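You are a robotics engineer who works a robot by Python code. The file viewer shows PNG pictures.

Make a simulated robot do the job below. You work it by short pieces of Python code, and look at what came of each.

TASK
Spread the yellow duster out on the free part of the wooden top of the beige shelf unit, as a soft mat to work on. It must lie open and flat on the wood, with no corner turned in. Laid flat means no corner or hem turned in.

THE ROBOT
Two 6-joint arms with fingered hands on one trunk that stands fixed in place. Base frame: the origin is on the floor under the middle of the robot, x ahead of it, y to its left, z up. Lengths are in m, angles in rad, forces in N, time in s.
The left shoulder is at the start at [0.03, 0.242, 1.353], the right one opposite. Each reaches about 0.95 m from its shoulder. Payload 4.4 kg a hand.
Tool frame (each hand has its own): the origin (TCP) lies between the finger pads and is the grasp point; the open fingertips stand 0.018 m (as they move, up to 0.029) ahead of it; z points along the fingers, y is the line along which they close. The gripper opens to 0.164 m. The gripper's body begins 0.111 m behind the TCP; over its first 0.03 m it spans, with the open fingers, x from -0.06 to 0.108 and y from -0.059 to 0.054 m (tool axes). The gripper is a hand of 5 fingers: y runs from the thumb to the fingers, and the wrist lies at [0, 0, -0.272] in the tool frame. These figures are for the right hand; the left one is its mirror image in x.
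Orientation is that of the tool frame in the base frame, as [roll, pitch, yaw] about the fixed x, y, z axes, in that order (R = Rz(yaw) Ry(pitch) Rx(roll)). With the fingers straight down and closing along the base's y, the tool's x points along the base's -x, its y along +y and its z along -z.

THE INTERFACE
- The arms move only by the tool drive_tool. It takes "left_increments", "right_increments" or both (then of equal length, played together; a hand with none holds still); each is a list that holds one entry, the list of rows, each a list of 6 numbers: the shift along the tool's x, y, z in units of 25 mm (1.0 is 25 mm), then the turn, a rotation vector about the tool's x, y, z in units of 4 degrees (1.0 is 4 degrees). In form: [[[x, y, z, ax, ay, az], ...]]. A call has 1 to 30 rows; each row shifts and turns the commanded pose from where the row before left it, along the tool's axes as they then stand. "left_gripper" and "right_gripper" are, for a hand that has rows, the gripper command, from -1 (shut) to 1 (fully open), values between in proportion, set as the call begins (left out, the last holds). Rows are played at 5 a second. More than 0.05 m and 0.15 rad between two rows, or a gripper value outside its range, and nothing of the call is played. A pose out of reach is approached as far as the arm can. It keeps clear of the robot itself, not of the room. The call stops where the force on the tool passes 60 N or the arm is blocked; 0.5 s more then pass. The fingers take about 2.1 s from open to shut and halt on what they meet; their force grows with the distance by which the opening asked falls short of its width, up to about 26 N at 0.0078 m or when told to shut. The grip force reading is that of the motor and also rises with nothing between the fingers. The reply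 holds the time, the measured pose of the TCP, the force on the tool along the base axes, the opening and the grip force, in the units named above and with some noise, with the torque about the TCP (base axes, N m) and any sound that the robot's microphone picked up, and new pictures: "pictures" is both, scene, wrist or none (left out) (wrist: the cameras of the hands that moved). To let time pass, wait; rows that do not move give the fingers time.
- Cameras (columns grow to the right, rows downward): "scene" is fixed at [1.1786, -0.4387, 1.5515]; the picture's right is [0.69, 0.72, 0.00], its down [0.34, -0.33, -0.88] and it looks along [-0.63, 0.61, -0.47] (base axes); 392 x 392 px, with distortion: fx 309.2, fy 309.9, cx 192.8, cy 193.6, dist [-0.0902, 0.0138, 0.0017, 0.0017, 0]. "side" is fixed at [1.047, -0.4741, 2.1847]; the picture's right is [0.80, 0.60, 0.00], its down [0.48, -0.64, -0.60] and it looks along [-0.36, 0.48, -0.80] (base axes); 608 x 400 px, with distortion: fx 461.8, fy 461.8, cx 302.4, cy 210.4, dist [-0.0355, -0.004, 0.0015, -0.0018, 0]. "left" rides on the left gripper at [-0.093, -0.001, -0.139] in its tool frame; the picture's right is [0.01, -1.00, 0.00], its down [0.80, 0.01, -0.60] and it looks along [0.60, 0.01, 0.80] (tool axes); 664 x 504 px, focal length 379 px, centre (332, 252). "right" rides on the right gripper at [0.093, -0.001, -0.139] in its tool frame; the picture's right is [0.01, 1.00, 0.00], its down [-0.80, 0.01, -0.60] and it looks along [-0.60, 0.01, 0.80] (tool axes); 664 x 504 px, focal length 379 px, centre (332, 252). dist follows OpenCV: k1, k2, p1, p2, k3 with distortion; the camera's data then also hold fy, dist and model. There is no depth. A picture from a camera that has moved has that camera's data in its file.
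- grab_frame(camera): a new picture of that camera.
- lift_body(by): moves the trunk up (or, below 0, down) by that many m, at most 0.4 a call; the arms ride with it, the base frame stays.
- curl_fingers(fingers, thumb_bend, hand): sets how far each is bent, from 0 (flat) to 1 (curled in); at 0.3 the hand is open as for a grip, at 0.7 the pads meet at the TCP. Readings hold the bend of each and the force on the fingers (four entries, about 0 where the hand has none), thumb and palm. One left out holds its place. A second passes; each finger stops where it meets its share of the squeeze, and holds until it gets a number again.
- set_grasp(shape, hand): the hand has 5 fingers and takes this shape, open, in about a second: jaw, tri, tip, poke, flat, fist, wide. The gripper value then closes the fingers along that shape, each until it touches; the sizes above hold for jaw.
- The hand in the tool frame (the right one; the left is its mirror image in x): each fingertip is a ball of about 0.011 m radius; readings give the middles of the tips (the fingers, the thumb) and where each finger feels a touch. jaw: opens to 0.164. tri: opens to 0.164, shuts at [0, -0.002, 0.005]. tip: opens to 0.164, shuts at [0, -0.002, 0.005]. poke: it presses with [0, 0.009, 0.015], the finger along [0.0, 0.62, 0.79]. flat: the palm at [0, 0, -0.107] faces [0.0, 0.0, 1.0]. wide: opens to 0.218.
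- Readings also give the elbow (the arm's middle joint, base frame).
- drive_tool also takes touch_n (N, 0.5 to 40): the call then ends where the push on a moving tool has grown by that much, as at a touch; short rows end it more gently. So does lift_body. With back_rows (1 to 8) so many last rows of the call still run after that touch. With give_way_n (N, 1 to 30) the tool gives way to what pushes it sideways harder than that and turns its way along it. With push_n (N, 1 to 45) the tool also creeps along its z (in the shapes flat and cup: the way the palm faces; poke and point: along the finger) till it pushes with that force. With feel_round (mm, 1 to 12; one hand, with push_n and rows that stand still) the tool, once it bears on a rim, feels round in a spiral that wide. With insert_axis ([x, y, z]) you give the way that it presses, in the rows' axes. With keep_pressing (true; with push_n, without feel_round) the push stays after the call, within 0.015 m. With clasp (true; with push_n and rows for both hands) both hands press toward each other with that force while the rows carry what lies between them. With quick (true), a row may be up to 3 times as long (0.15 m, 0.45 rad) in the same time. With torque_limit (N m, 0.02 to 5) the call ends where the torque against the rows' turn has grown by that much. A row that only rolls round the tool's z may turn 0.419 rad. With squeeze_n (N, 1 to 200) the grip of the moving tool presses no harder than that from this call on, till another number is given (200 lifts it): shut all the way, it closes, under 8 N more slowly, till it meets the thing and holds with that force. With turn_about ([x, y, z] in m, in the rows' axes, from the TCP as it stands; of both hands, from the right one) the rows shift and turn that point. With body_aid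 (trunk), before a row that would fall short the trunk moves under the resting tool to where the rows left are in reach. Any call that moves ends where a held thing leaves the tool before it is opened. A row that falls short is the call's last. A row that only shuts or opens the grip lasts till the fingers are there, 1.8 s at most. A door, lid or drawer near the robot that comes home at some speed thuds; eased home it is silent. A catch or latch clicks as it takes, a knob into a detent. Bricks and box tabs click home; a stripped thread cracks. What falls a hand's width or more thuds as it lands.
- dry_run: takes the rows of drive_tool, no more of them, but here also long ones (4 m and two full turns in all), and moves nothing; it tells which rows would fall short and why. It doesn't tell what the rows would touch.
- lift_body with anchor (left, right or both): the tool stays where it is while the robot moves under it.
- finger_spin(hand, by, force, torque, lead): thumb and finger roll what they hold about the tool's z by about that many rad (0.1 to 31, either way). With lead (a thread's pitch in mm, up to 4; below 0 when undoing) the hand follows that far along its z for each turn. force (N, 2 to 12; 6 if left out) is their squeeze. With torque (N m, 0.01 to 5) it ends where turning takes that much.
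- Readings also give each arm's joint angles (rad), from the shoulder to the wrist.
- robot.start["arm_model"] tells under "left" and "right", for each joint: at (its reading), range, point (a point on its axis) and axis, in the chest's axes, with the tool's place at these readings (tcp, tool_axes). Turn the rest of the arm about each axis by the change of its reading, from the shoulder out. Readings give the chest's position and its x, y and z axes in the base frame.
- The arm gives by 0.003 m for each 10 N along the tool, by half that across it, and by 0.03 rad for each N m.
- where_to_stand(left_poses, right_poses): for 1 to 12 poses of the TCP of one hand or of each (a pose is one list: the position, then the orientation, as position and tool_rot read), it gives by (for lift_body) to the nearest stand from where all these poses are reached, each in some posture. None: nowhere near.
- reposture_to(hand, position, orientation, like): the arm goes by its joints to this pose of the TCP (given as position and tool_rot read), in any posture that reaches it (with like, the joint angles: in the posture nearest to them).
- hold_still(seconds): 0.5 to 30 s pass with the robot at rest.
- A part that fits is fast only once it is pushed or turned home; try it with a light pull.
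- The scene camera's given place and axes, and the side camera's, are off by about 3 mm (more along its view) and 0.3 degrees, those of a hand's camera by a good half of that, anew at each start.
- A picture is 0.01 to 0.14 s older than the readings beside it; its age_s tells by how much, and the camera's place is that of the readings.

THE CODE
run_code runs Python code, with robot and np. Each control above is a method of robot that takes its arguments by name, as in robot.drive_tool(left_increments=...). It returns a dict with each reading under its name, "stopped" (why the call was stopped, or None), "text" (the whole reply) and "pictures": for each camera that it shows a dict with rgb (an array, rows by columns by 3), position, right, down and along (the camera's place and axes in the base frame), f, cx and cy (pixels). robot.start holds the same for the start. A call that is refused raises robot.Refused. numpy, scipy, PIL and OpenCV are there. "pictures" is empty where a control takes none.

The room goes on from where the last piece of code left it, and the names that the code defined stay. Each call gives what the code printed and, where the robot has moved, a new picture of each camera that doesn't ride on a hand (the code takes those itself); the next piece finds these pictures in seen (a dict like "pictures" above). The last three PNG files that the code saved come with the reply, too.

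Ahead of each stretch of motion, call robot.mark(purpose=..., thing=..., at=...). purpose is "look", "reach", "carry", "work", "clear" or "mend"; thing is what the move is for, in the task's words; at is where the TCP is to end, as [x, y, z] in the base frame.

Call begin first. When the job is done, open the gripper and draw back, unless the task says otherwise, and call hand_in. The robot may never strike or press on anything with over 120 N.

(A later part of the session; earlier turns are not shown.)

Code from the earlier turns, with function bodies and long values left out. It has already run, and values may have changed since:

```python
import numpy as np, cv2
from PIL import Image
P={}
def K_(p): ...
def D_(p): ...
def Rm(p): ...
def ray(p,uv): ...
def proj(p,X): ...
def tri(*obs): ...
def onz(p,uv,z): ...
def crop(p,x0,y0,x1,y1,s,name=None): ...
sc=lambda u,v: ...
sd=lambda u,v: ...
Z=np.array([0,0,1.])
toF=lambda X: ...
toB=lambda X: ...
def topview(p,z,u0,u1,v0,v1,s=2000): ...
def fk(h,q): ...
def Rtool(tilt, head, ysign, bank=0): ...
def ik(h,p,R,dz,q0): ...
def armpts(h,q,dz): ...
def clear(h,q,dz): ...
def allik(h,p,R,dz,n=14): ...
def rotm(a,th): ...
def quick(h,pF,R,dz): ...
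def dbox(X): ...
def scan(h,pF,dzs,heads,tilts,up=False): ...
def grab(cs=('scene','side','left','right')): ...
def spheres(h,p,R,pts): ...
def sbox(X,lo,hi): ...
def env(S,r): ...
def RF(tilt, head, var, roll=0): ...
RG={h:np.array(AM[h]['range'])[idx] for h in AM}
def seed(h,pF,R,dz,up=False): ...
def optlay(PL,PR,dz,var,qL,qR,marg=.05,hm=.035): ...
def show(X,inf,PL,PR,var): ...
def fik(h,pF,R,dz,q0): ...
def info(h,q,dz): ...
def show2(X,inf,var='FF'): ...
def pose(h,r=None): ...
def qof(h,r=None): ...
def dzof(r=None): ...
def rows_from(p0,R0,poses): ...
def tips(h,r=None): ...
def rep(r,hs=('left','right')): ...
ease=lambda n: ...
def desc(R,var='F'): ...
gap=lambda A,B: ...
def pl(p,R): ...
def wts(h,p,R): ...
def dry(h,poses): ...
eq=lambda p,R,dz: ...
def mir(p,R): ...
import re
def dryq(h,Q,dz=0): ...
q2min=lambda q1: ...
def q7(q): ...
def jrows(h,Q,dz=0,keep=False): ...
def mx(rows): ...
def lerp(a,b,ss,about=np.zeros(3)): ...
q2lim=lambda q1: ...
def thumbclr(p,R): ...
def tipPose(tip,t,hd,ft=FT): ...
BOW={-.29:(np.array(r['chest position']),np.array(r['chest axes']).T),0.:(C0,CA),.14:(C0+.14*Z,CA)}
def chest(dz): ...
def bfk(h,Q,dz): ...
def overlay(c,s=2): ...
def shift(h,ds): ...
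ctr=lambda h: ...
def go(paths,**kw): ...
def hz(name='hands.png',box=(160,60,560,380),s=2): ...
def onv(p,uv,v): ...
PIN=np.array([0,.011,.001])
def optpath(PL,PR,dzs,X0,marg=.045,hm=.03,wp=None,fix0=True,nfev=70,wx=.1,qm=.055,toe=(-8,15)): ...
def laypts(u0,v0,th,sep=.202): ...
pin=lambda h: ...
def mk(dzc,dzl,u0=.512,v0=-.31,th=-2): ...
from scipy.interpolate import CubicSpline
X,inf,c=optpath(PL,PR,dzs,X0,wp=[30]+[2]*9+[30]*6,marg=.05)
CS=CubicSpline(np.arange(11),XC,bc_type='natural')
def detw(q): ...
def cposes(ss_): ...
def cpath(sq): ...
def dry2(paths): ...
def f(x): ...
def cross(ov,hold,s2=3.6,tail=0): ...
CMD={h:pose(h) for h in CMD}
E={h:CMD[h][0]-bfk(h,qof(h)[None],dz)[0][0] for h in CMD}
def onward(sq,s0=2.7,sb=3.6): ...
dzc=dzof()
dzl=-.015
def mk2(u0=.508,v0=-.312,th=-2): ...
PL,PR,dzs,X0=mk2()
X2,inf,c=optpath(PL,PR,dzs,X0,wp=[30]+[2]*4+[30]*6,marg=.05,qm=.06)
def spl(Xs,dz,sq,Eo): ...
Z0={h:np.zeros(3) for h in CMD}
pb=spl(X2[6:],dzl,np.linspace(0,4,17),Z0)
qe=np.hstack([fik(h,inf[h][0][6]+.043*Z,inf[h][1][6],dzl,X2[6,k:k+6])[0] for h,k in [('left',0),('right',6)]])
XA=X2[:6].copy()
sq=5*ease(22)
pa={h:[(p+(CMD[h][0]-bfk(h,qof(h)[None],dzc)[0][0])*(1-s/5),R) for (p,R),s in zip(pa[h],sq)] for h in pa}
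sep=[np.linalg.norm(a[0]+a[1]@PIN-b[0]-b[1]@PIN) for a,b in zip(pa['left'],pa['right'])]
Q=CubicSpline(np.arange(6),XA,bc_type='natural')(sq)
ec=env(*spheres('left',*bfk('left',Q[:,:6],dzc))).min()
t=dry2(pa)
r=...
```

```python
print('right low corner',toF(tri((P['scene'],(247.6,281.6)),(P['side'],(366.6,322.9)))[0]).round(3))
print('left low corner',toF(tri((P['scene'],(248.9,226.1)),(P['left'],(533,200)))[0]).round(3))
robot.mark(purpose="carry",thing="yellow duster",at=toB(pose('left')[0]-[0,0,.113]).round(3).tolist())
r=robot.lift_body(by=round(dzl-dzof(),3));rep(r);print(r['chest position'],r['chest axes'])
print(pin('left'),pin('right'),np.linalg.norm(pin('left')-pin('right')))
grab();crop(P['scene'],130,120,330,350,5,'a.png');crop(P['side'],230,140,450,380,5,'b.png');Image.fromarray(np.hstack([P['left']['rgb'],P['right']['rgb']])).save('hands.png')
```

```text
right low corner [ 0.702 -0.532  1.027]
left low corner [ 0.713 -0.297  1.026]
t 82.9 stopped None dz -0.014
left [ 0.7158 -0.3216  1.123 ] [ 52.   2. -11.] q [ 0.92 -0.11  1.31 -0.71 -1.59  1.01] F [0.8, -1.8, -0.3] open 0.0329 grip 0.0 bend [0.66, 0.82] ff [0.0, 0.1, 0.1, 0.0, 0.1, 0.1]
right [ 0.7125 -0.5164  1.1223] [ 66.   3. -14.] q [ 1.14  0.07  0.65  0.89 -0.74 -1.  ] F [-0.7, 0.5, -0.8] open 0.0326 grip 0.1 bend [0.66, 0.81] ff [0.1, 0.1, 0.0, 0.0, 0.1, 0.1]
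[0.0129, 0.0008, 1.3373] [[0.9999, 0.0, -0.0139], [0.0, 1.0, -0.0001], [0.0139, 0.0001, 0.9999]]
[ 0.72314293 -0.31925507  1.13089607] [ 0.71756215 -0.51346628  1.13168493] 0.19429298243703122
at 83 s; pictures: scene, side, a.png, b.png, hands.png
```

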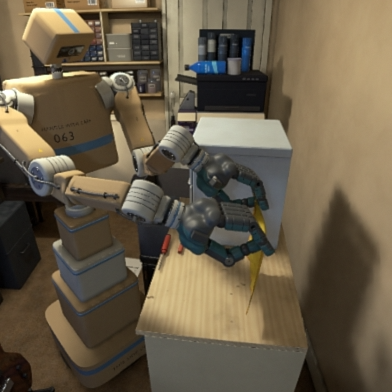

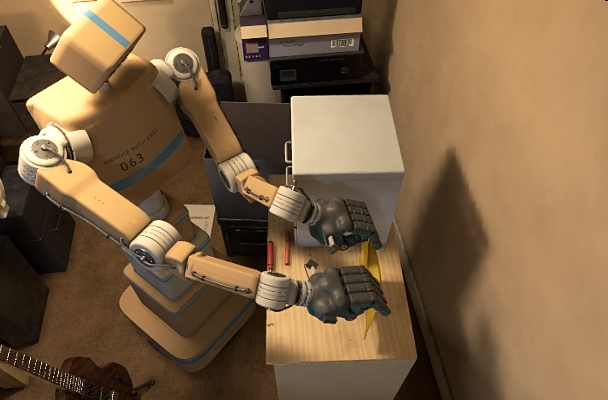

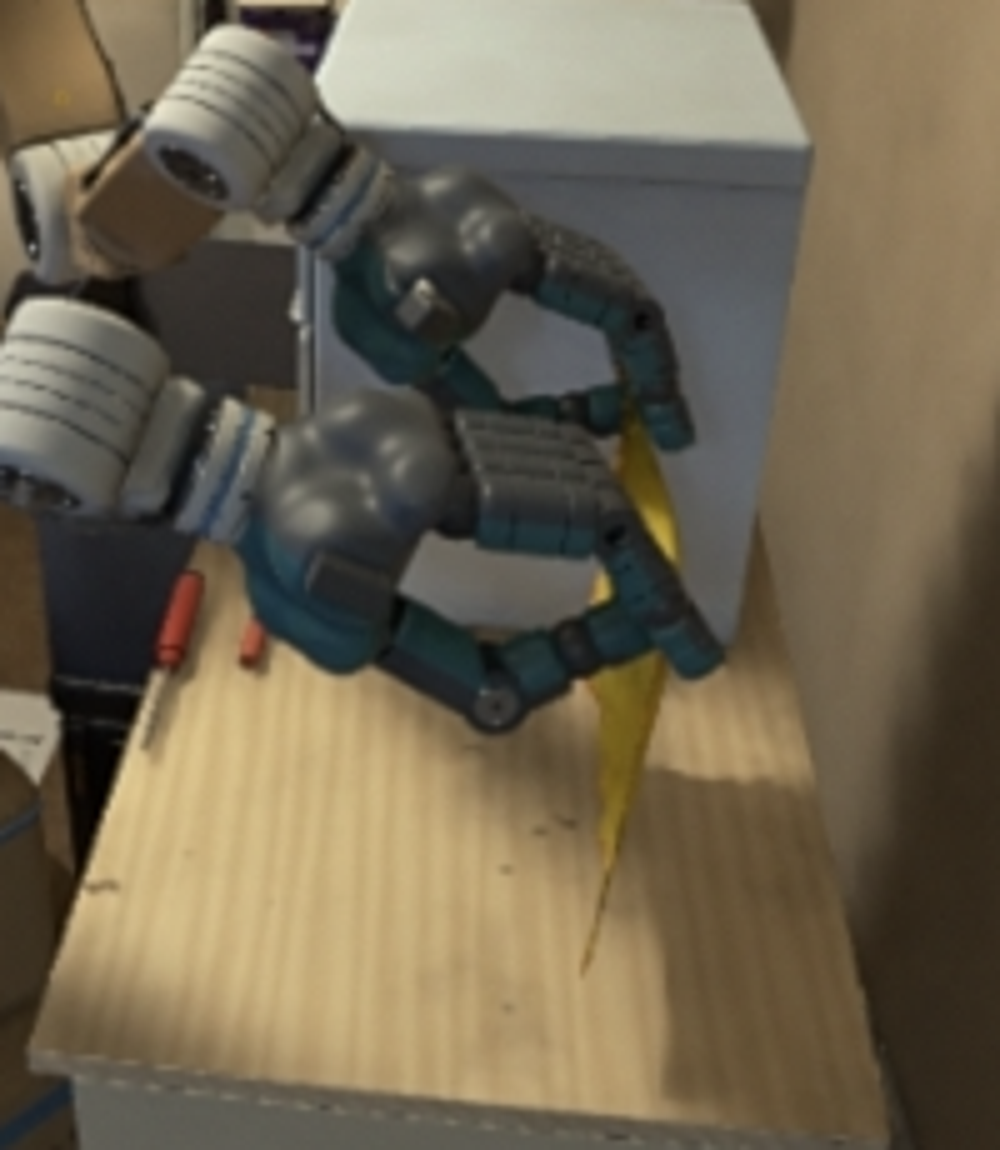

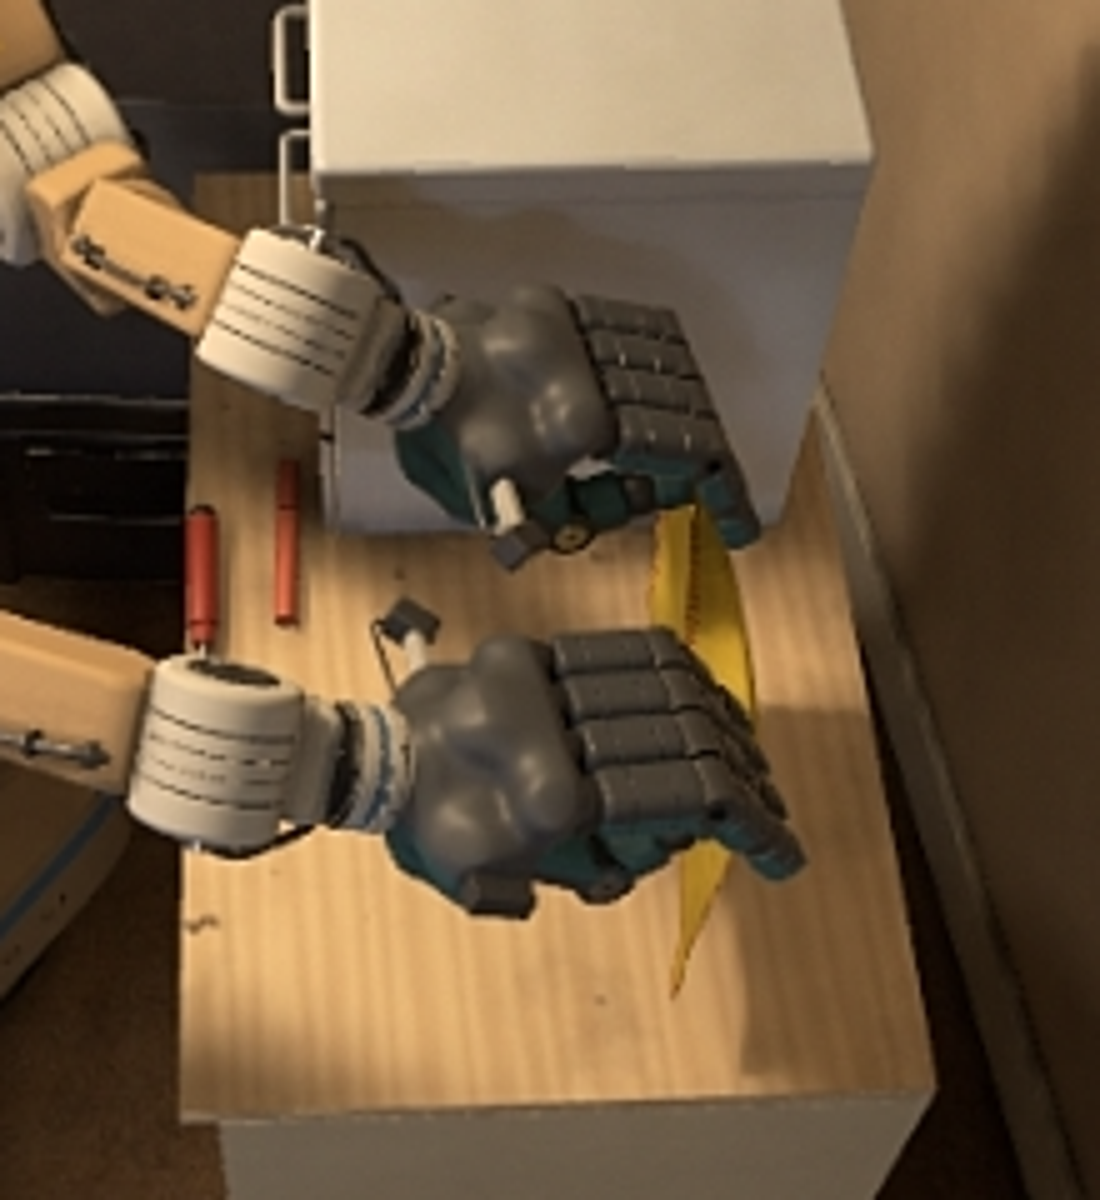

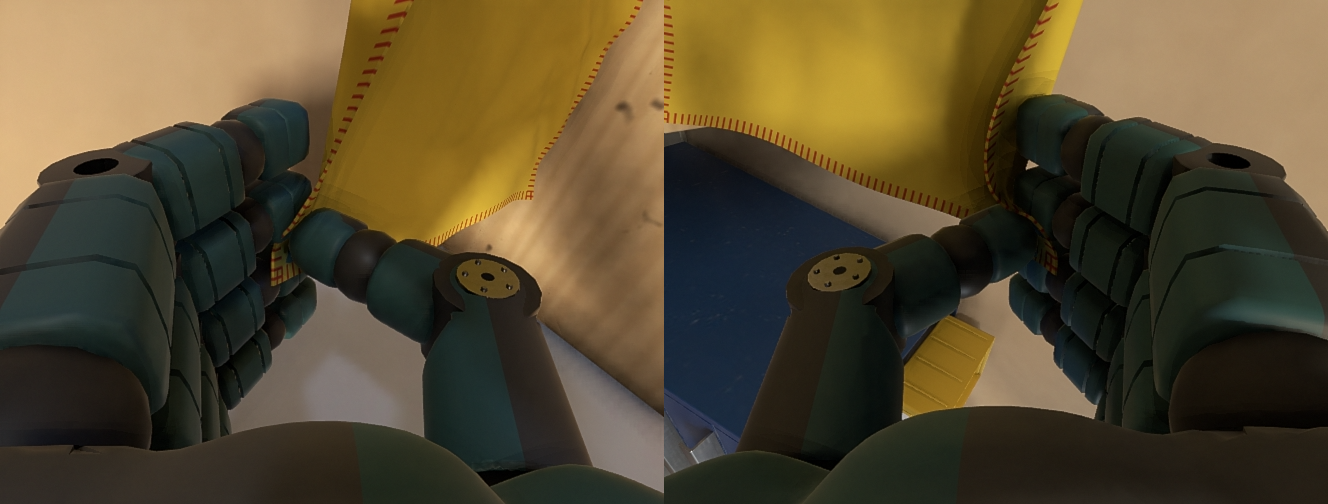

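```python
dz=dzof();BOW[round(dz,3)]=(np.array(r['chest position']),np.array(r['chest axes']).T);BOW.pop(0.)
CMD={h:pose(h) for h in CMD};E={h:CMD[h][0]-bfk(h,qof(h)[None],dz)[0][0] for h in CMD};print(E)
prof=np.array([(.730,.226),(.695,.204),(.655,.176),(.605,.130),(.555,.079),(.518,.044),(.495,.030)])
vv=np.interp(prof[:,0],[.495,.73],[-.308,-.319])
PL=np.vstack([pin('left')-E['left'],np.stack([prof[:,0],vv,.857+prof[:,1]],1)])
PR=PL+[-.006,-.195,0];PR[0]=pin('right')-E['right']
x0=np.r_[qof('left'),qof('right')];Xi=np.vstack([x0,CubicSpline(np.arange(5),X2[6:])([0,.7,1.3,2.1,3,3.7,4.2])])
XL,inf,c=optpath(PL,PR,[dz]*8,Xi,marg=.045,qm=.06);print(c);show2(XL,inf)
print(((inf['left'][0]+inf['left'][1]@PIN)-PL).round(3).tolist())
pb=spl(XL,dz,np.linspace(0,7,29)[1:],Z0);print(dry2(pb))
for h in CMD:
    p,R=pb[h][-1];print(h,(p+np.array(r[h+'_fingertips'])@R.T).round(3))
```

```text
{'left': array([-0.00131482, -0.00079128, -0.00176233]), 'right': array([-0.00182116,  0.00015462, -0.00252475])}
0.09246312103768359
[ 0.72 -0.32  1.12] [ 53.   2. -11.] 0.033 [ 0.92 -0.11  1.31 -0.71 -1.59  1.01] | [ 67.   3. -14.] 0.222 [ 1.14  0.07  0.65  0.89 -0.74 -1.  ] hh0.023
[ 0.72 -0.32  1.08] [ 52.   1. -15.] 0.030 [ 0.86 -0.11  1.25 -0.72 -1.5   1.12] | [ 67.   1. -16.] 0.181 [ 1.14  0.04  0.51  0.96 -0.62 -1.15] hh0.023
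[ 0.69 -0.32  1.05] [ 45.   5. -14.] 0.043 [ 0.87 -0.14  1.25 -0.68 -1.62  1.14] | [ 64.   7. -13.] 0.162 [ 1.06  0.08  0.64  0.98 -0.78 -1.15] hh0.032
[ 0.65 -0.32  1.03] [ 34.   7. -12.] 0.045 [ 0.88 -0.14  1.25 -0.54 -1.77  1.17] | [ 60.  11. -11.] 0.138 [ 0.95  0.11  0.79  0.95 -0.93 -1.1 ] hh0.044
[ 0.6  -0.32  0.98] [22. 12. -9.] 0.044 [ 0.86 -0.15  1.23 -0.38 -1.87  1.24] | [55. 14. -8.] 0.097 [ 0.83  0.13  0.93  0.9  -1.05 -1.06] hh0.058
[ 0.55 -0.32  0.93] [10. 22. -1.] 0.040 [ 0.82 -0.14  1.19 -0.2  -1.92  1.33] | [50. 16. -6.] 0.052 [ 0.71  0.15  1.04  0.85 -1.14 -1.03] hh0.069
[ 0.51 -0.31  0.9 ] [ 2. 70. 45.] 0.036 [ 0.78 -0.14  1.18 -0.06 -1.92  1.4 ] | [45. 17. -4.] 0.022 [ 0.64  0.15  1.1   0.79 -1.2  -1.  ] hh0.077
[ 0.49 -0.31  0.89] [  4. 162. 135.] 0.032 [ 0.75 -0.14  1.17  0.02 -1.93  1.46] | [41. 17. -4.] 0.014 [ 0.61  0.15  1.15  0.73 -1.27 -0.97] hh0.079
[[0.0, 0.0, 0.0], [-0.001, 0.0, 0.0], [0.0, -0.0, -0.0], [-0.0, -0.0, -0.0], [0.0, -0.0, -0.0], [0.0, -0.0, -0.0], [0.0, -0.0, -0.0], [0.001, -0.001, -0.001]]
every row is in reach
left [[ 0.522 -0.344  0.876]
 [ 0.509 -0.317  0.878]
 [ 0.495 -0.293  0.879]
 [ 0.482 -0.267  0.881]
 [ 0.489 -0.313  0.895]]
right [[ 0.485 -0.459  0.885]
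 [ 0.495 -0.487  0.886]
 [ 0.504 -0.513  0.888]
 [ 0.514 -0.54   0.889]
 [ 0.479 -0.507  0.889]]
at 86 s; pictures: scene, side
```

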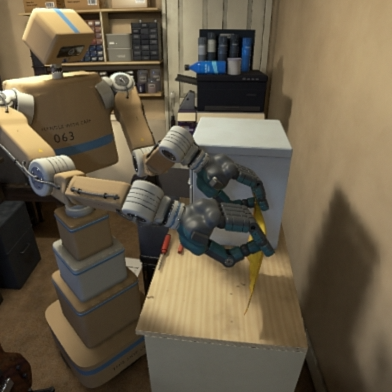

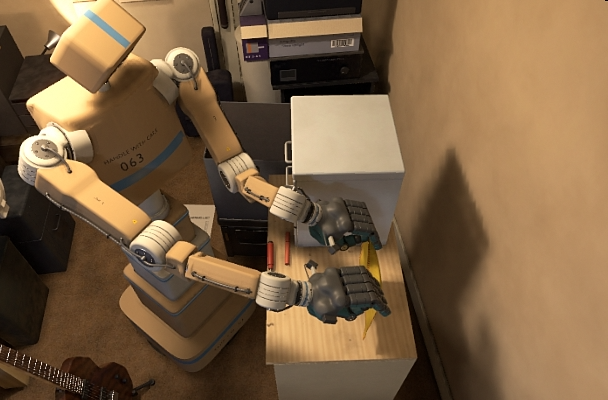

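```python
vv=np.interp(prof[:,0],[.495,.73],[-.316,-.319])
PL=np.vstack([pin('left')-E['left'],np.stack([prof[:,0],vv,.857+prof[:,1]],1)])
PR=PL+[-.006,-.195,0];PR[0]=pin('right')-E['right']
XL,inf,c=optpath(PL,PR,[dz]*8,XL,marg=.045,qm=.06,wx=.3,toe=(-5,18));print(c);show2(XL,inf)
pb=spl(XL,dz,np.linspace(0,7,29)[1:],Z0);t=dry2(pb);print(t)
for h in CMD:
    p,R=pb[h][-1];print(h,(p+np.array(r[h+'_fingertips'])@R.T).round(3))
sq=np.r_[np.array([.1,.35,.65,.9,1.05]),np.linspace(1.2,3.7,11),3.87,3.97,4.0]
pa=spl(XL,dz,sq,Z0);pa={h:[(p+E[h]*max(0,1-s),R) for (p,R),s in zip(pa[h],sq)] for h in pa}
sep=[np.linalg.norm(a[0]+a[1]@PIN-b[0]-b[1]@PIN) for a,b in zip(pa['left'],pa['right'])];print(np.round(sep,3))
if t.startswith('every') and max(sep)<.198 and inf['left'][2].min()>.025 and inf['hh'].min()>.018:
    robot.mark(purpose="carry",thing="yellow duster",at=toB(pb['left'][-1][0]).round(3).tolist())
    r=go(pa);print([l for l in r['text'].split('\n') if not re.match(r'(left|right)_',l)][1])
    print(pin('left'),pin('right'),np.linalg.norm(pin('left')-pin('right')),[ (pose(h)[0]-CMD[h][0]).round(4) for h in CMD])
    grab();crop(P['scene'],130,160,330,360,5,'a.png');crop(P['side'],230,180,450,380,5,'b.png');Image.fromarray(np.hstack([P['left']['rgb'],P['right']['rgb']])).save('hands.png')
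```

```text
0.10174087750817057
[ 0.72 -0.32  1.12] [ 53.   2. -11.] 0.032 [ 0.92 -0.11  1.31 -0.71 -1.59  1.01] | [ 67.   3. -14.] 0.222 [ 1.14  0.07  0.65  0.89 -0.74 -1.  ] hh0.023
[ 0.72 -0.32  1.08] [53. -0. -8.] 0.032 [ 0.83 -0.12  1.3  -0.73 -1.47  0.96] | [ 66.   3. -11.] 0.182 [ 1.18  0.05  0.44  1.02 -0.64 -1.14] hh0.020
[ 0.69 -0.32  1.05] [45.  1. -3.] 0.042 [ 0.83 -0.14  1.31 -0.66 -1.6   0.89] | [62. 10. -7.] 0.163 [ 1.13  0.1   0.51  1.06 -0.82 -1.14] hh0.033
[ 0.65 -0.32  1.03] [34.  3.  2.] 0.043 [ 0.85 -0.14  1.31 -0.53 -1.75  0.85] | [58. 15. -4.] 0.139 [ 1.02  0.13  0.66  1.03 -0.97 -1.09] hh0.039
[ 0.59 -0.32  0.98] [22.  8.  8.] 0.042 [ 0.84 -0.14  1.27 -0.36 -1.87  0.87] | [54. 18. -2.] 0.098 [ 0.89  0.16  0.82  0.97 -1.08 -1.05] hh0.045
[ 0.54 -0.32  0.94] [10. 18. 19.] 0.039 [ 0.82 -0.14  1.21 -0.19 -1.92  0.91] | [49. 19. -0.] 0.052 [ 0.76  0.17  0.95  0.91 -1.16 -1.02] hh0.051
[ 0.51 -0.32  0.9 ] [ 2. 74. 74.] 0.036 [ 0.78 -0.14  1.17 -0.05 -1.92  0.95] | [45. 19.  0.] 0.023 [ 0.68  0.18  1.03  0.84 -1.22 -0.99] hh0.058
[ 0.48 -0.32  0.89] [  5. 165. 166.] 0.033 [ 0.76 -0.14  1.16  0.03 -1.93  0.98] | [41. 19.  0.] 0.014 [ 0.64  0.18  1.1   0.77 -1.28 -0.95] hh0.061
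right hand would fall short: row 4 (row 4: the arm is stretched; short by 0.011 m and 0.017 rad; another posture of the arm reaches the last pose; with body_aid the robot looks for a place from which the rows are in reach)
left [[ 0.503 -0.36   0.878]
 [ 0.503 -0.331  0.879]
 [ 0.503 -0.303  0.879]
 [ 0.503 -0.273  0.88 ]
 [ 0.488 -0.317  0.895]]
right [[ 0.485 -0.467  0.887]
 [ 0.495 -0.495  0.887]
 [ 0.504 -0.521  0.887]
 [ 0.513 -0.549  0.887]
 [ 0.479 -0.515  0.889]]
[0.194 0.194 0.194 0.195 0.195 0.196 0.196 0.196 0.195 0.195 0.195 0.195 0.195 0.195 0.195 0.195 0.195 0.195 0.195]
at 89 s; pictures: scene, side
```

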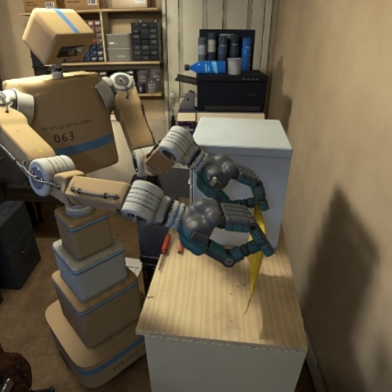

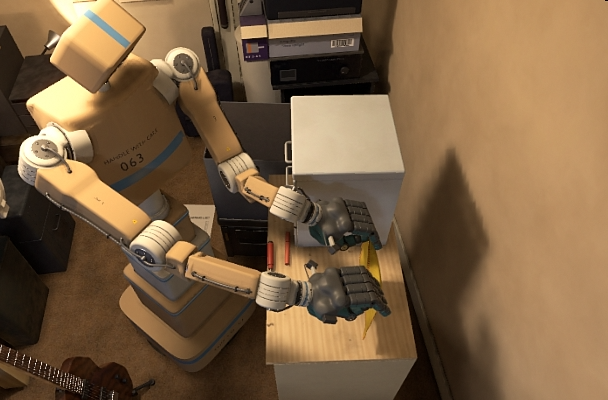

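```python
RG['right'][2,0]=.24;PL[1,0]=.728;PR[1,0]=.722
XL,inf,c=optpath(PL,PR,[dz]*8,XL,marg=.045,qm=.06,wx=.3,toe=(-5,18));print(c);show2(XL,inf)
pb=spl(XL,dz,np.linspace(0,7,29)[1:],Z0);t=dry2(pb);print(t)
pa=spl(XL,dz,sq,Z0);pa={h:[(p+E[h]*max(0,1-s),R) for (p,R),s in zip(pa[h],sq)] for h in pa};t2=dry2(pa);print(t2)
sep=[np.linalg.norm(a[0]+a[1]@PIN-b[0]-b[1]@PIN) for a,b in zip(pa['left'],pa['right'])];print(max(sep))
if t.startswith('every') and t2.startswith('every') and max(sep)<.198 and inf['left'][2].min()>.025 and inf['hh'].min()>.018:
    robot.mark(purpose="carry",thing="yellow duster",at=toB(pb['left'][-1][0]).round(3).tolist())
    r=go(pa);print([l for l in r['text'].split('\n') if not re.match(r'(left|right)_',l)][1])
    print(pin('left'),pin('right'),np.linalg.norm(pin('left')-pin('right')),[ (pose(h)[0]-CMD[h][0]).round(4) for h in CMD])
    grab();crop(P['scene'],130,160,330,360,5,'a.png');crop(P['side'],230,180,450,380,5,'b.png');Image.fromarray(np.hstack([P['left']['rgb'],P['right']['rgb']])).save('hands.png')
```

```text
0.09970425833385124
[ 0.72 -0.32  1.12] [ 53.   2. -11.] 0.032 [ 0.92 -0.11  1.31 -0.71 -1.59  1.01] | [ 67.   3. -14.] 0.222 [ 1.14  0.07  0.65  0.89 -0.74 -1.  ] hh0.023
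[ 0.72 -0.32  1.08] [53. -0. -9.] 0.032 [ 0.83 -0.12  1.3  -0.72 -1.48  0.97] | [ 67.   2. -13.] 0.180 [ 1.12  0.04  0.54  0.97 -0.62 -1.1 ] hh0.020
[ 0.69 -0.32  1.05] [45.  1. -3.] 0.042 [ 0.83 -0.14  1.31 -0.66 -1.6   0.89] | [64.  8. -8.] 0.161 [ 1.07  0.09  0.62  1.   -0.79 -1.09] hh0.031
[ 0.65 -0.32  1.03] [34.  3.  1.] 0.043 [ 0.85 -0.14  1.31 -0.53 -1.75  0.85] | [60. 13. -5.] 0.137 [ 0.98  0.12  0.74  0.99 -0.94 -1.05] hh0.037
[ 0.59 -0.32  0.98] [22.  8.  7.] 0.042 [ 0.84 -0.14  1.27 -0.36 -1.87  0.87] | [55. 16. -3.] 0.097 [ 0.86  0.15  0.88  0.94 -1.06 -1.02] hh0.043
[ 0.54 -0.32  0.94] [10. 18. 19.] 0.039 [ 0.82 -0.14  1.21 -0.19 -1.92  0.92] | [50. 17. -1.] 0.052 [ 0.74  0.16  0.98  0.89 -1.14 -1.  ] hh0.051
[ 0.51 -0.32  0.9 ] [ 2. 74. 74.] 0.036 [ 0.78 -0.14  1.17 -0.05 -1.92  0.95] | [45. 18. -0.] 0.022 [ 0.67  0.17  1.05  0.82 -1.21 -0.98] hh0.058
[ 0.48 -0.32  0.89] [  5. 165. 166.] 0.033 [ 0.76 -0.14  1.16  0.03 -1.93  0.99] | [41. 18. -0.] 0.014 [ 0.64  0.17  1.11  0.76 -1.27 -0.95] hh0.061
every row is in reach
every row is in reach
0.195602335264187
t 96.2 stopped None dz -0.014
left [ 0.5972 -0.3149  0.9797] [21.  8.  8.] q [ 0.84 -0.14  1.27 -0.36 -1.86  0.86] F [0.5, -0.2, 0.4] open 0.0329 grip 0.0 bend [0.66, 0.81] ff [0.1, 0.0, 0.1, 0.0, 0.0, 0.0]
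right [ 0.5942 -0.5147  0.9782] [55. 15. -3.] q [ 0.86  0.14  0.88  0.94 -1.05 -1.02] F [-0.1, 0.0, 0.7] open 0.0326 grip 0.0 bend [0.66, 0.81] ff [0.0, 0.0, 0.0, 0.0, 0.0, 0.0]
left joints allow a turn about the tool's z of: [3.84, -2.094]
[ 0.6078301  -0.31496232  0.98272686] [ 0.60090068 -0.51230917  0.98662012] 0.1975068493557176 [array([ 0.0028,  0.0025, -0.0042]), array([ 0.0019,  0.0002, -0.0004])]
at 96 s; pictures: scene, side, a.png, b.png, hands.png
```

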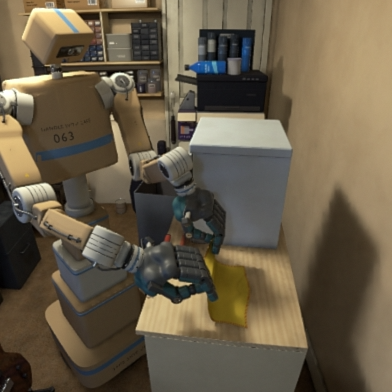

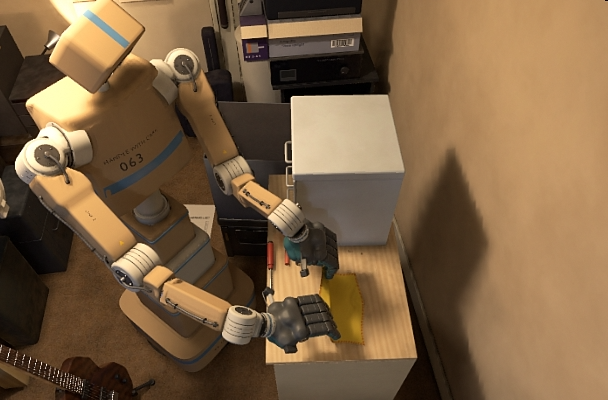

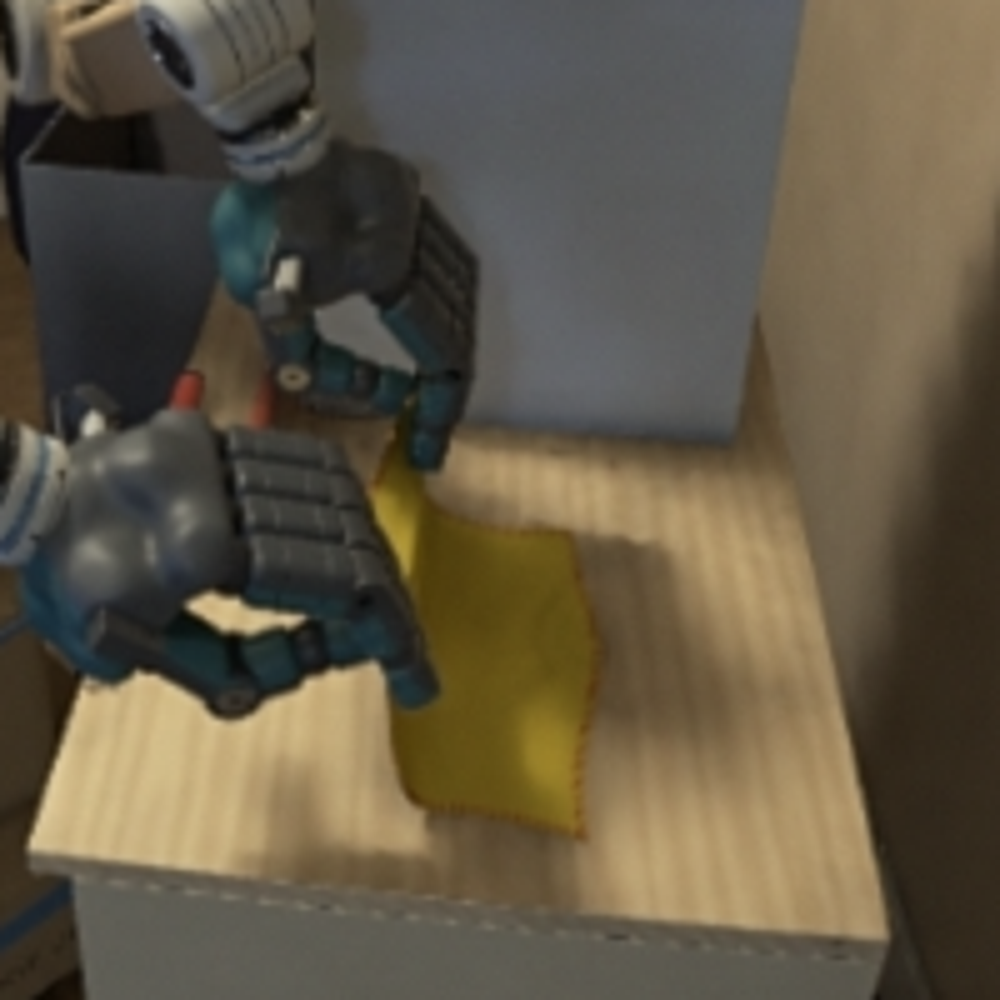

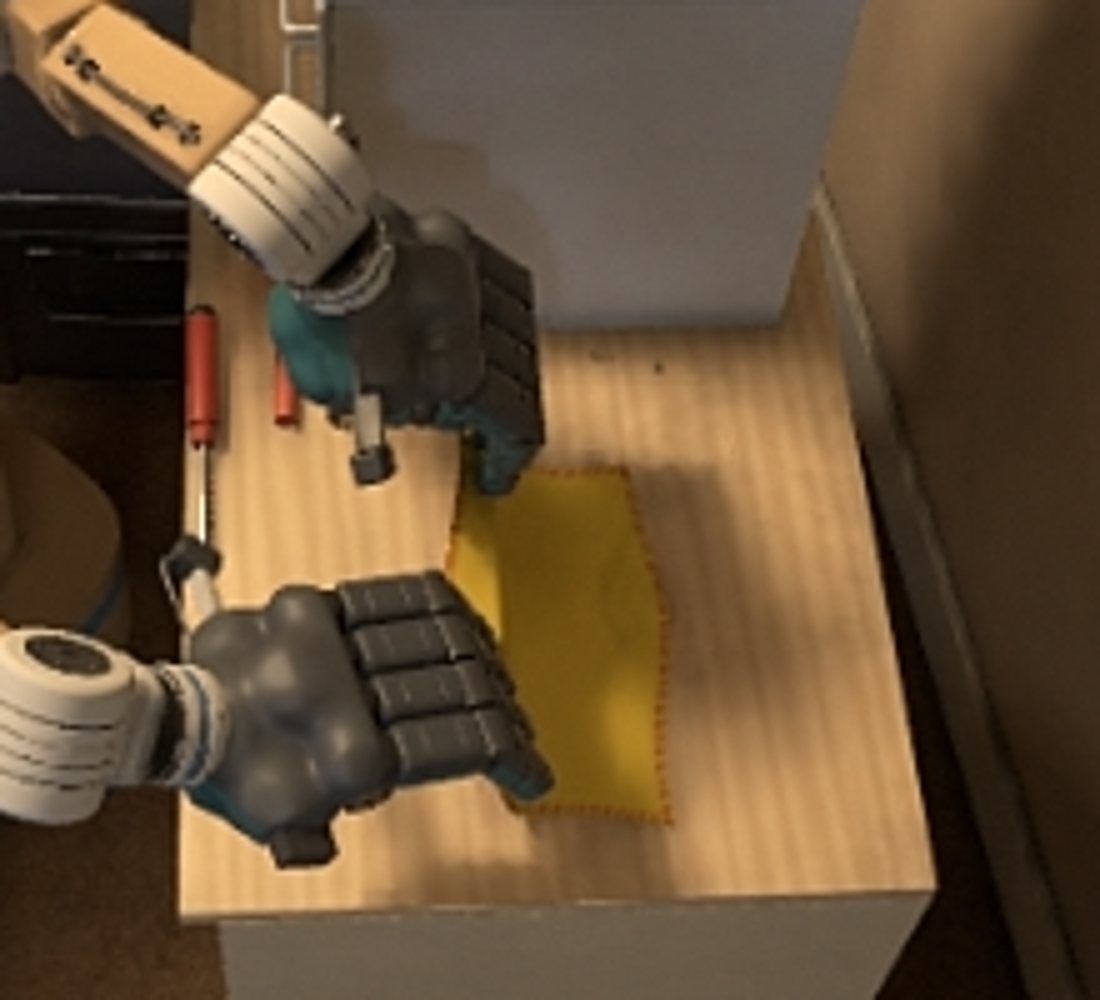

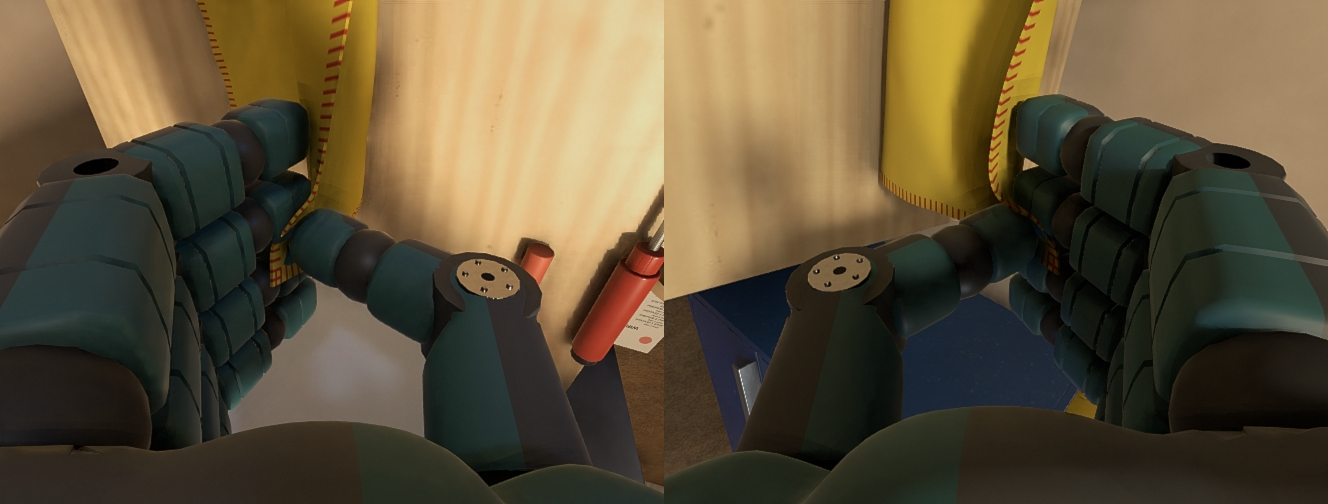

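```python
Image.fromarray(np.hstack([topview(P[c],.86,.41,.88,-.6,-.2,1700) for c in ['side','scene']])).save('a.png')
for nm,a,b in [('far left',(575,533),(626,467)),('far right',(587,837),(673,826))]:
    pa_=(130+(a[0]+.5)/5-.5,160+(a[1]+.5)/5-.5);pb_=(230+(b[0]+.5)/5-.5,180+(b[1]+.5)/5-.5)
    print(nm,toF(tri((P['scene'],pa_),(P['side'],pb_))[0]).round(3),toF(onz(P['side'],pb_,.86)).round(3))
```

```text
far left [ 0.712 -0.286  0.859] [ 0.71  -0.287  0.86 ]
far right [ 0.714 -0.53   0.863] [ 0.714 -0.529  0.86 ]
at 96 s; pictures: a.png
```

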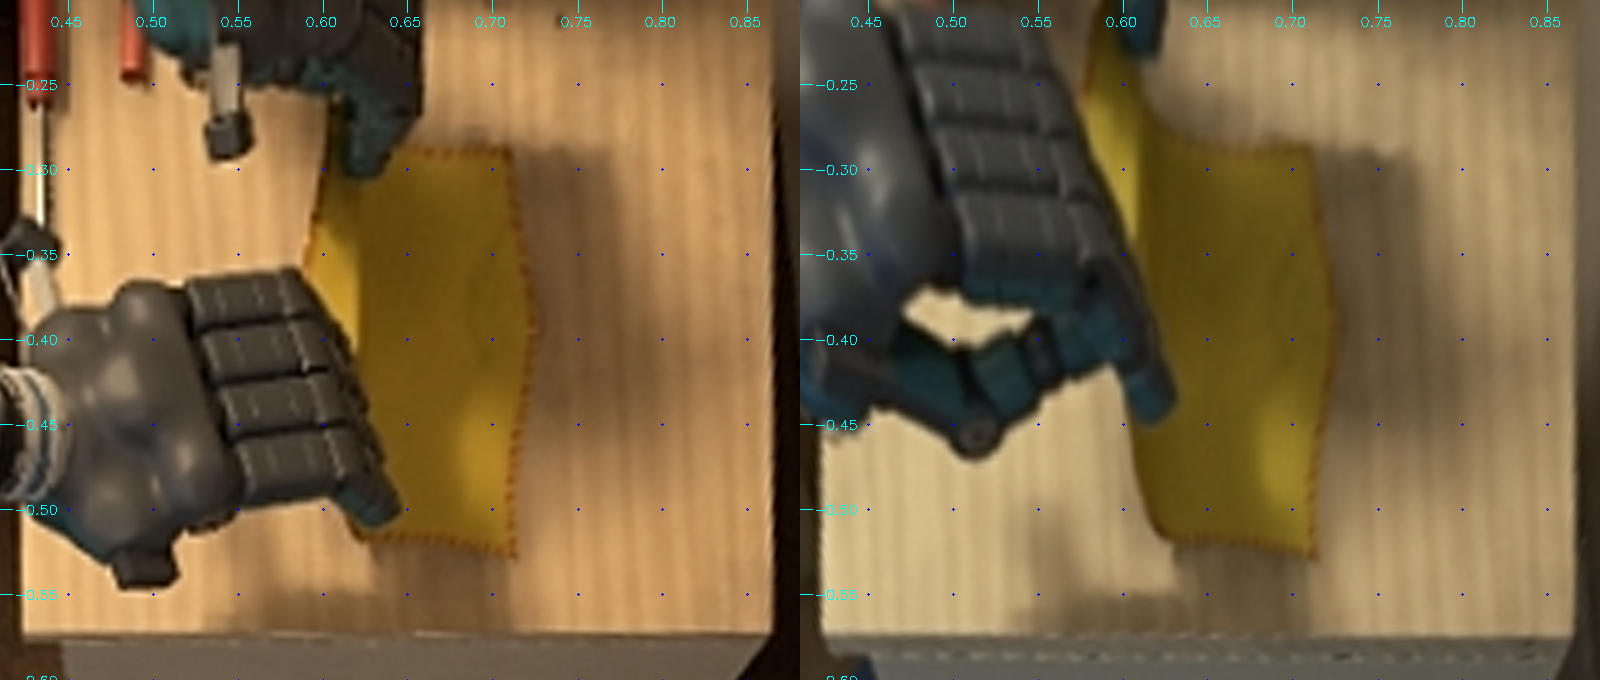

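```python
sq=4+2.82*ease(13);w=ease(13)
pa=spl(XL,dz,sq,Z0)
OF={'left':np.array([-.002,-.002,.003]),'right':np.array([.003,.001,0])}
pa={h:[(p+OF[h]*min(1,2*k),R) for (p,R),k in zip(pa[h],w)] for h in pa}
t=dry2(pa);print(t,[(pa[h][-1][0]+pa[h][-1][1]@PIN).round(4) for h in pa])
if t.startswith('every'):
    robot.mark(purpose="carry",thing="yellow duster",at=toB(pa['left'][-1][0]).round(3).tolist())
    r=go(pa);print([l for l in r['text'].split('\n') if not re.match(r'(left|right)_',l)][1])
    print(pin('left'),pin('right'),np.linalg.norm(pin('left')-pin('right')),[ (pose(h)[0]-CMD[h][0]).round(4) for h in CMD])
    for h in CMD: print(tips(h).round(3))
    grab();crop(P['scene'],110,190,310,360,6,'a.png');crop(P['side'],220,200,430,380,6,'b.png');Image.fromarray(np.hstack([P['left']['rgb'],P['right']['rgb']])).save('hands.png')
```

```text
every row is in reach [array([ 0.4971, -0.3187,  0.8913]), array([ 0.4959, -0.5103,  0.8887])]
t 102.0 stopped None dz -0.014
left [ 0.4889 -0.3168  0.8915] [  4. 157. 158.] q [ 0.77 -0.13  1.16  0.02 -1.93  0.98] F [0.1, 0.0, 0.8] open 0.0329 grip 0.1 bend [0.66, 0.81] ff [0.0, 0.0, 0.0, 0.0, 0.1, 0.0]
right [ 0.489  -0.5129  0.8832] [42. 19. -0.] q [ 0.66  0.17  1.07  0.77 -1.24 -0.96] F [-0.8, -0.4, 0.2] open 0.0326 grip 0.1 bend [0.66, 0.81] ff [0.0, 0.0, 0.1, 0.0, 0.0, 0.0]
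left joints allow a turn about the tool's z of: [3.84, -1.92]
[ 0.49982135 -0.31683239  0.88982533] [ 0.49740773 -0.51009132  0.88974237] 0.19327401685851667 [array([ 0.0027,  0.0019, -0.0015]), array([0.0015, 0.0002, 0.001 ])]
[[ 0.507 -0.36   0.881]
 [ 0.508 -0.331  0.882]
 [ 0.507 -0.303  0.882]
 [ 0.507 -0.273  0.884]
 [ 0.492 -0.317  0.899]]
[[ 0.494 -0.466  0.89 ]
 [ 0.503 -0.493  0.89 ]
 [ 0.512 -0.52   0.89 ]
 [ 0.521 -0.548  0.89 ]
 [ 0.487 -0.514  0.891]]
at 102 s; pictures: scene, side, a.png, b.png, hands.png
```

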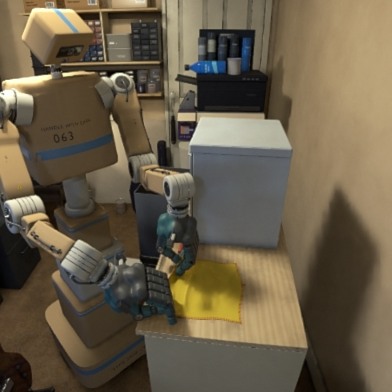

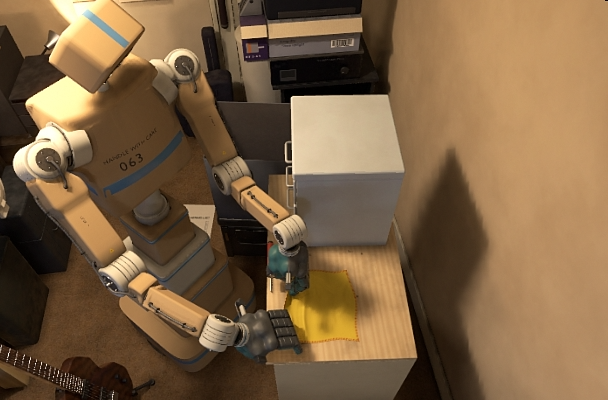

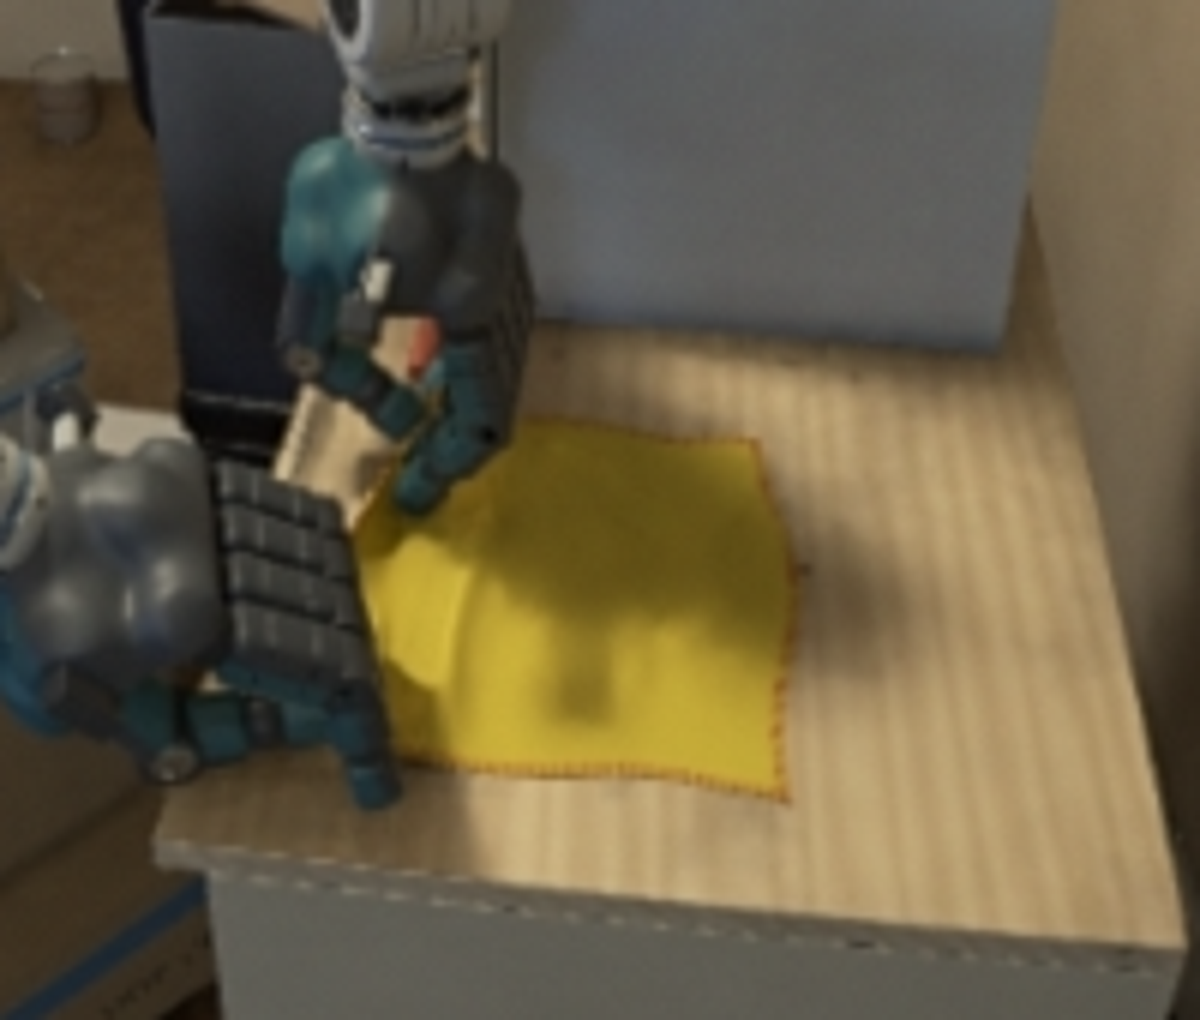

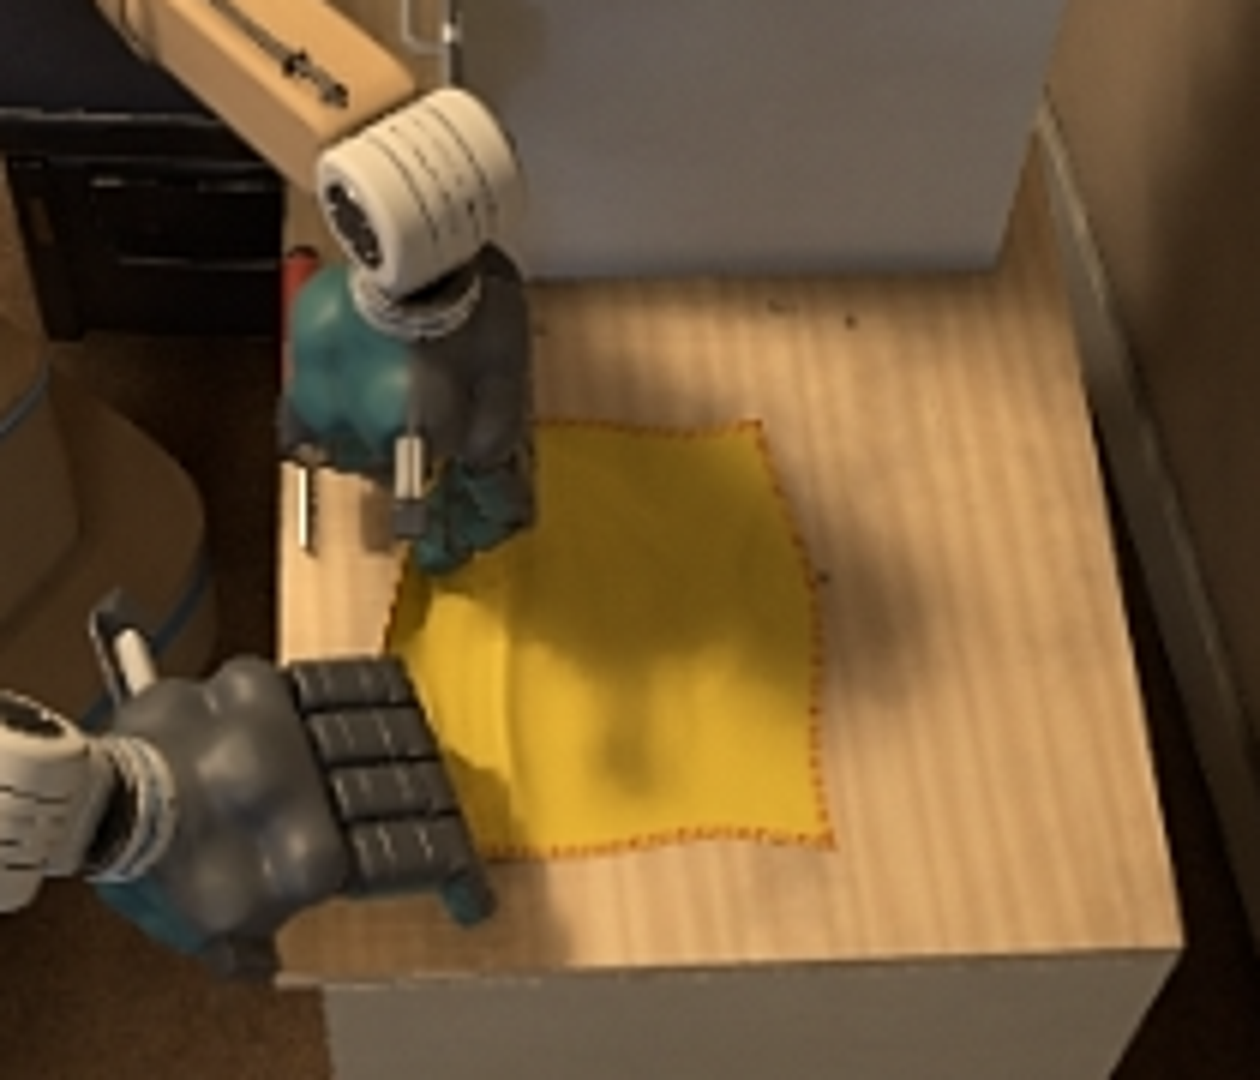

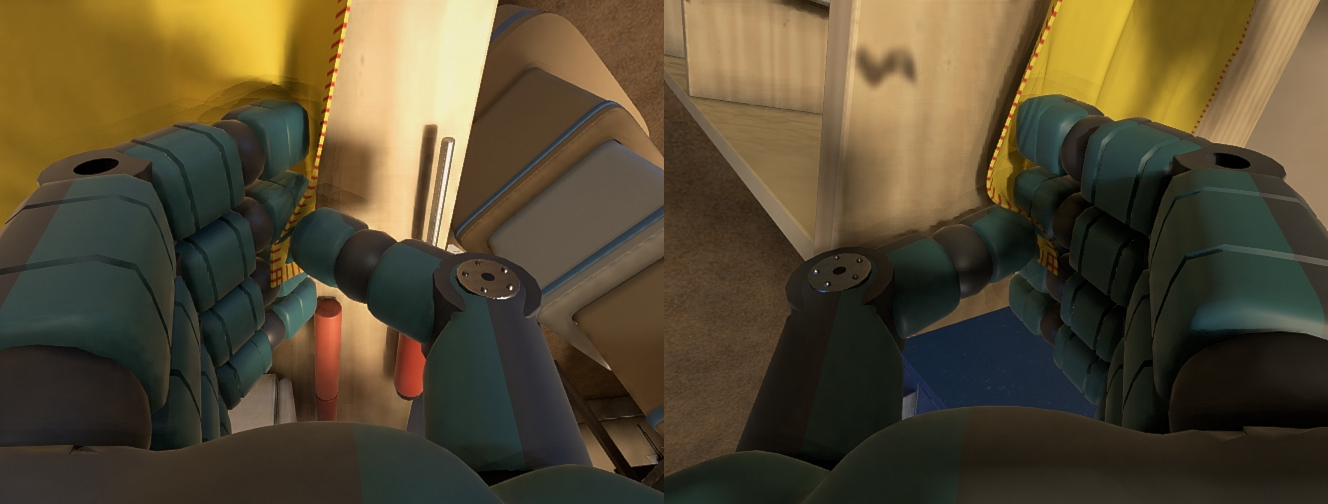

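```python
robot.mark(purpose="clear",thing="yellow duster",at=toB(pose('left')[0]).round(3).tolist())
r=robot.curl_fingers(hand='left',thumb_bend=.63)
robot.mark(purpose="clear",thing="yellow duster",at=toB(pose('right')[0]).round(3).tolist())
r=robot.curl_fingers(hand='right',fingers=.5);rep(r)
for h in CMD: print(tips(h).round(3))
grab();crop(P['scene'],110,190,310,360,6,'a.png');crop(P['side'],220,200,430,380,6,'b.png');hz(box=(140,0,540,380))
```

```text
t 104.5 stopped None dz -0.014
left [ 0.489  -0.3166  0.8913] [  4. 157. 158.] q [ 0.77 -0.13  1.16  0.02 -1.93  0.98] F [-0.1, -0.8, -0.4] open 0.0465 grip 0.0 bend [0.68, 0.63] ff [0.0, 0.1, 0.1, 0.0, 0.0, 0.0]
right [ 0.4889 -0.513   0.8833] [42. 19. -0.] q [ 0.66  0.17  1.07  0.77 -1.25 -0.96] F [0.0, 1.5, 0.7] open 0.047 grip 0.0 bend [0.53, 0.8] ff [0.1, 0.0, 0.0, 0.0, 0.0, 0.0]
[[ 0.504 -0.359  0.882]
 [ 0.505 -0.331  0.883]
 [ 0.505 -0.302  0.884]
 [ 0.505 -0.273  0.884]
 [ 0.461 -0.316  0.89 ]]
[[ 0.512 -0.46   0.908]
 [ 0.522 -0.486  0.909]
 [ 0.531 -0.515  0.909]
 [ 0.54  -0.541  0.908]
 [ 0.488 -0.513  0.89 ]]
at 104 s; pictures: scene, side, a.png, b.png, hands.png
```

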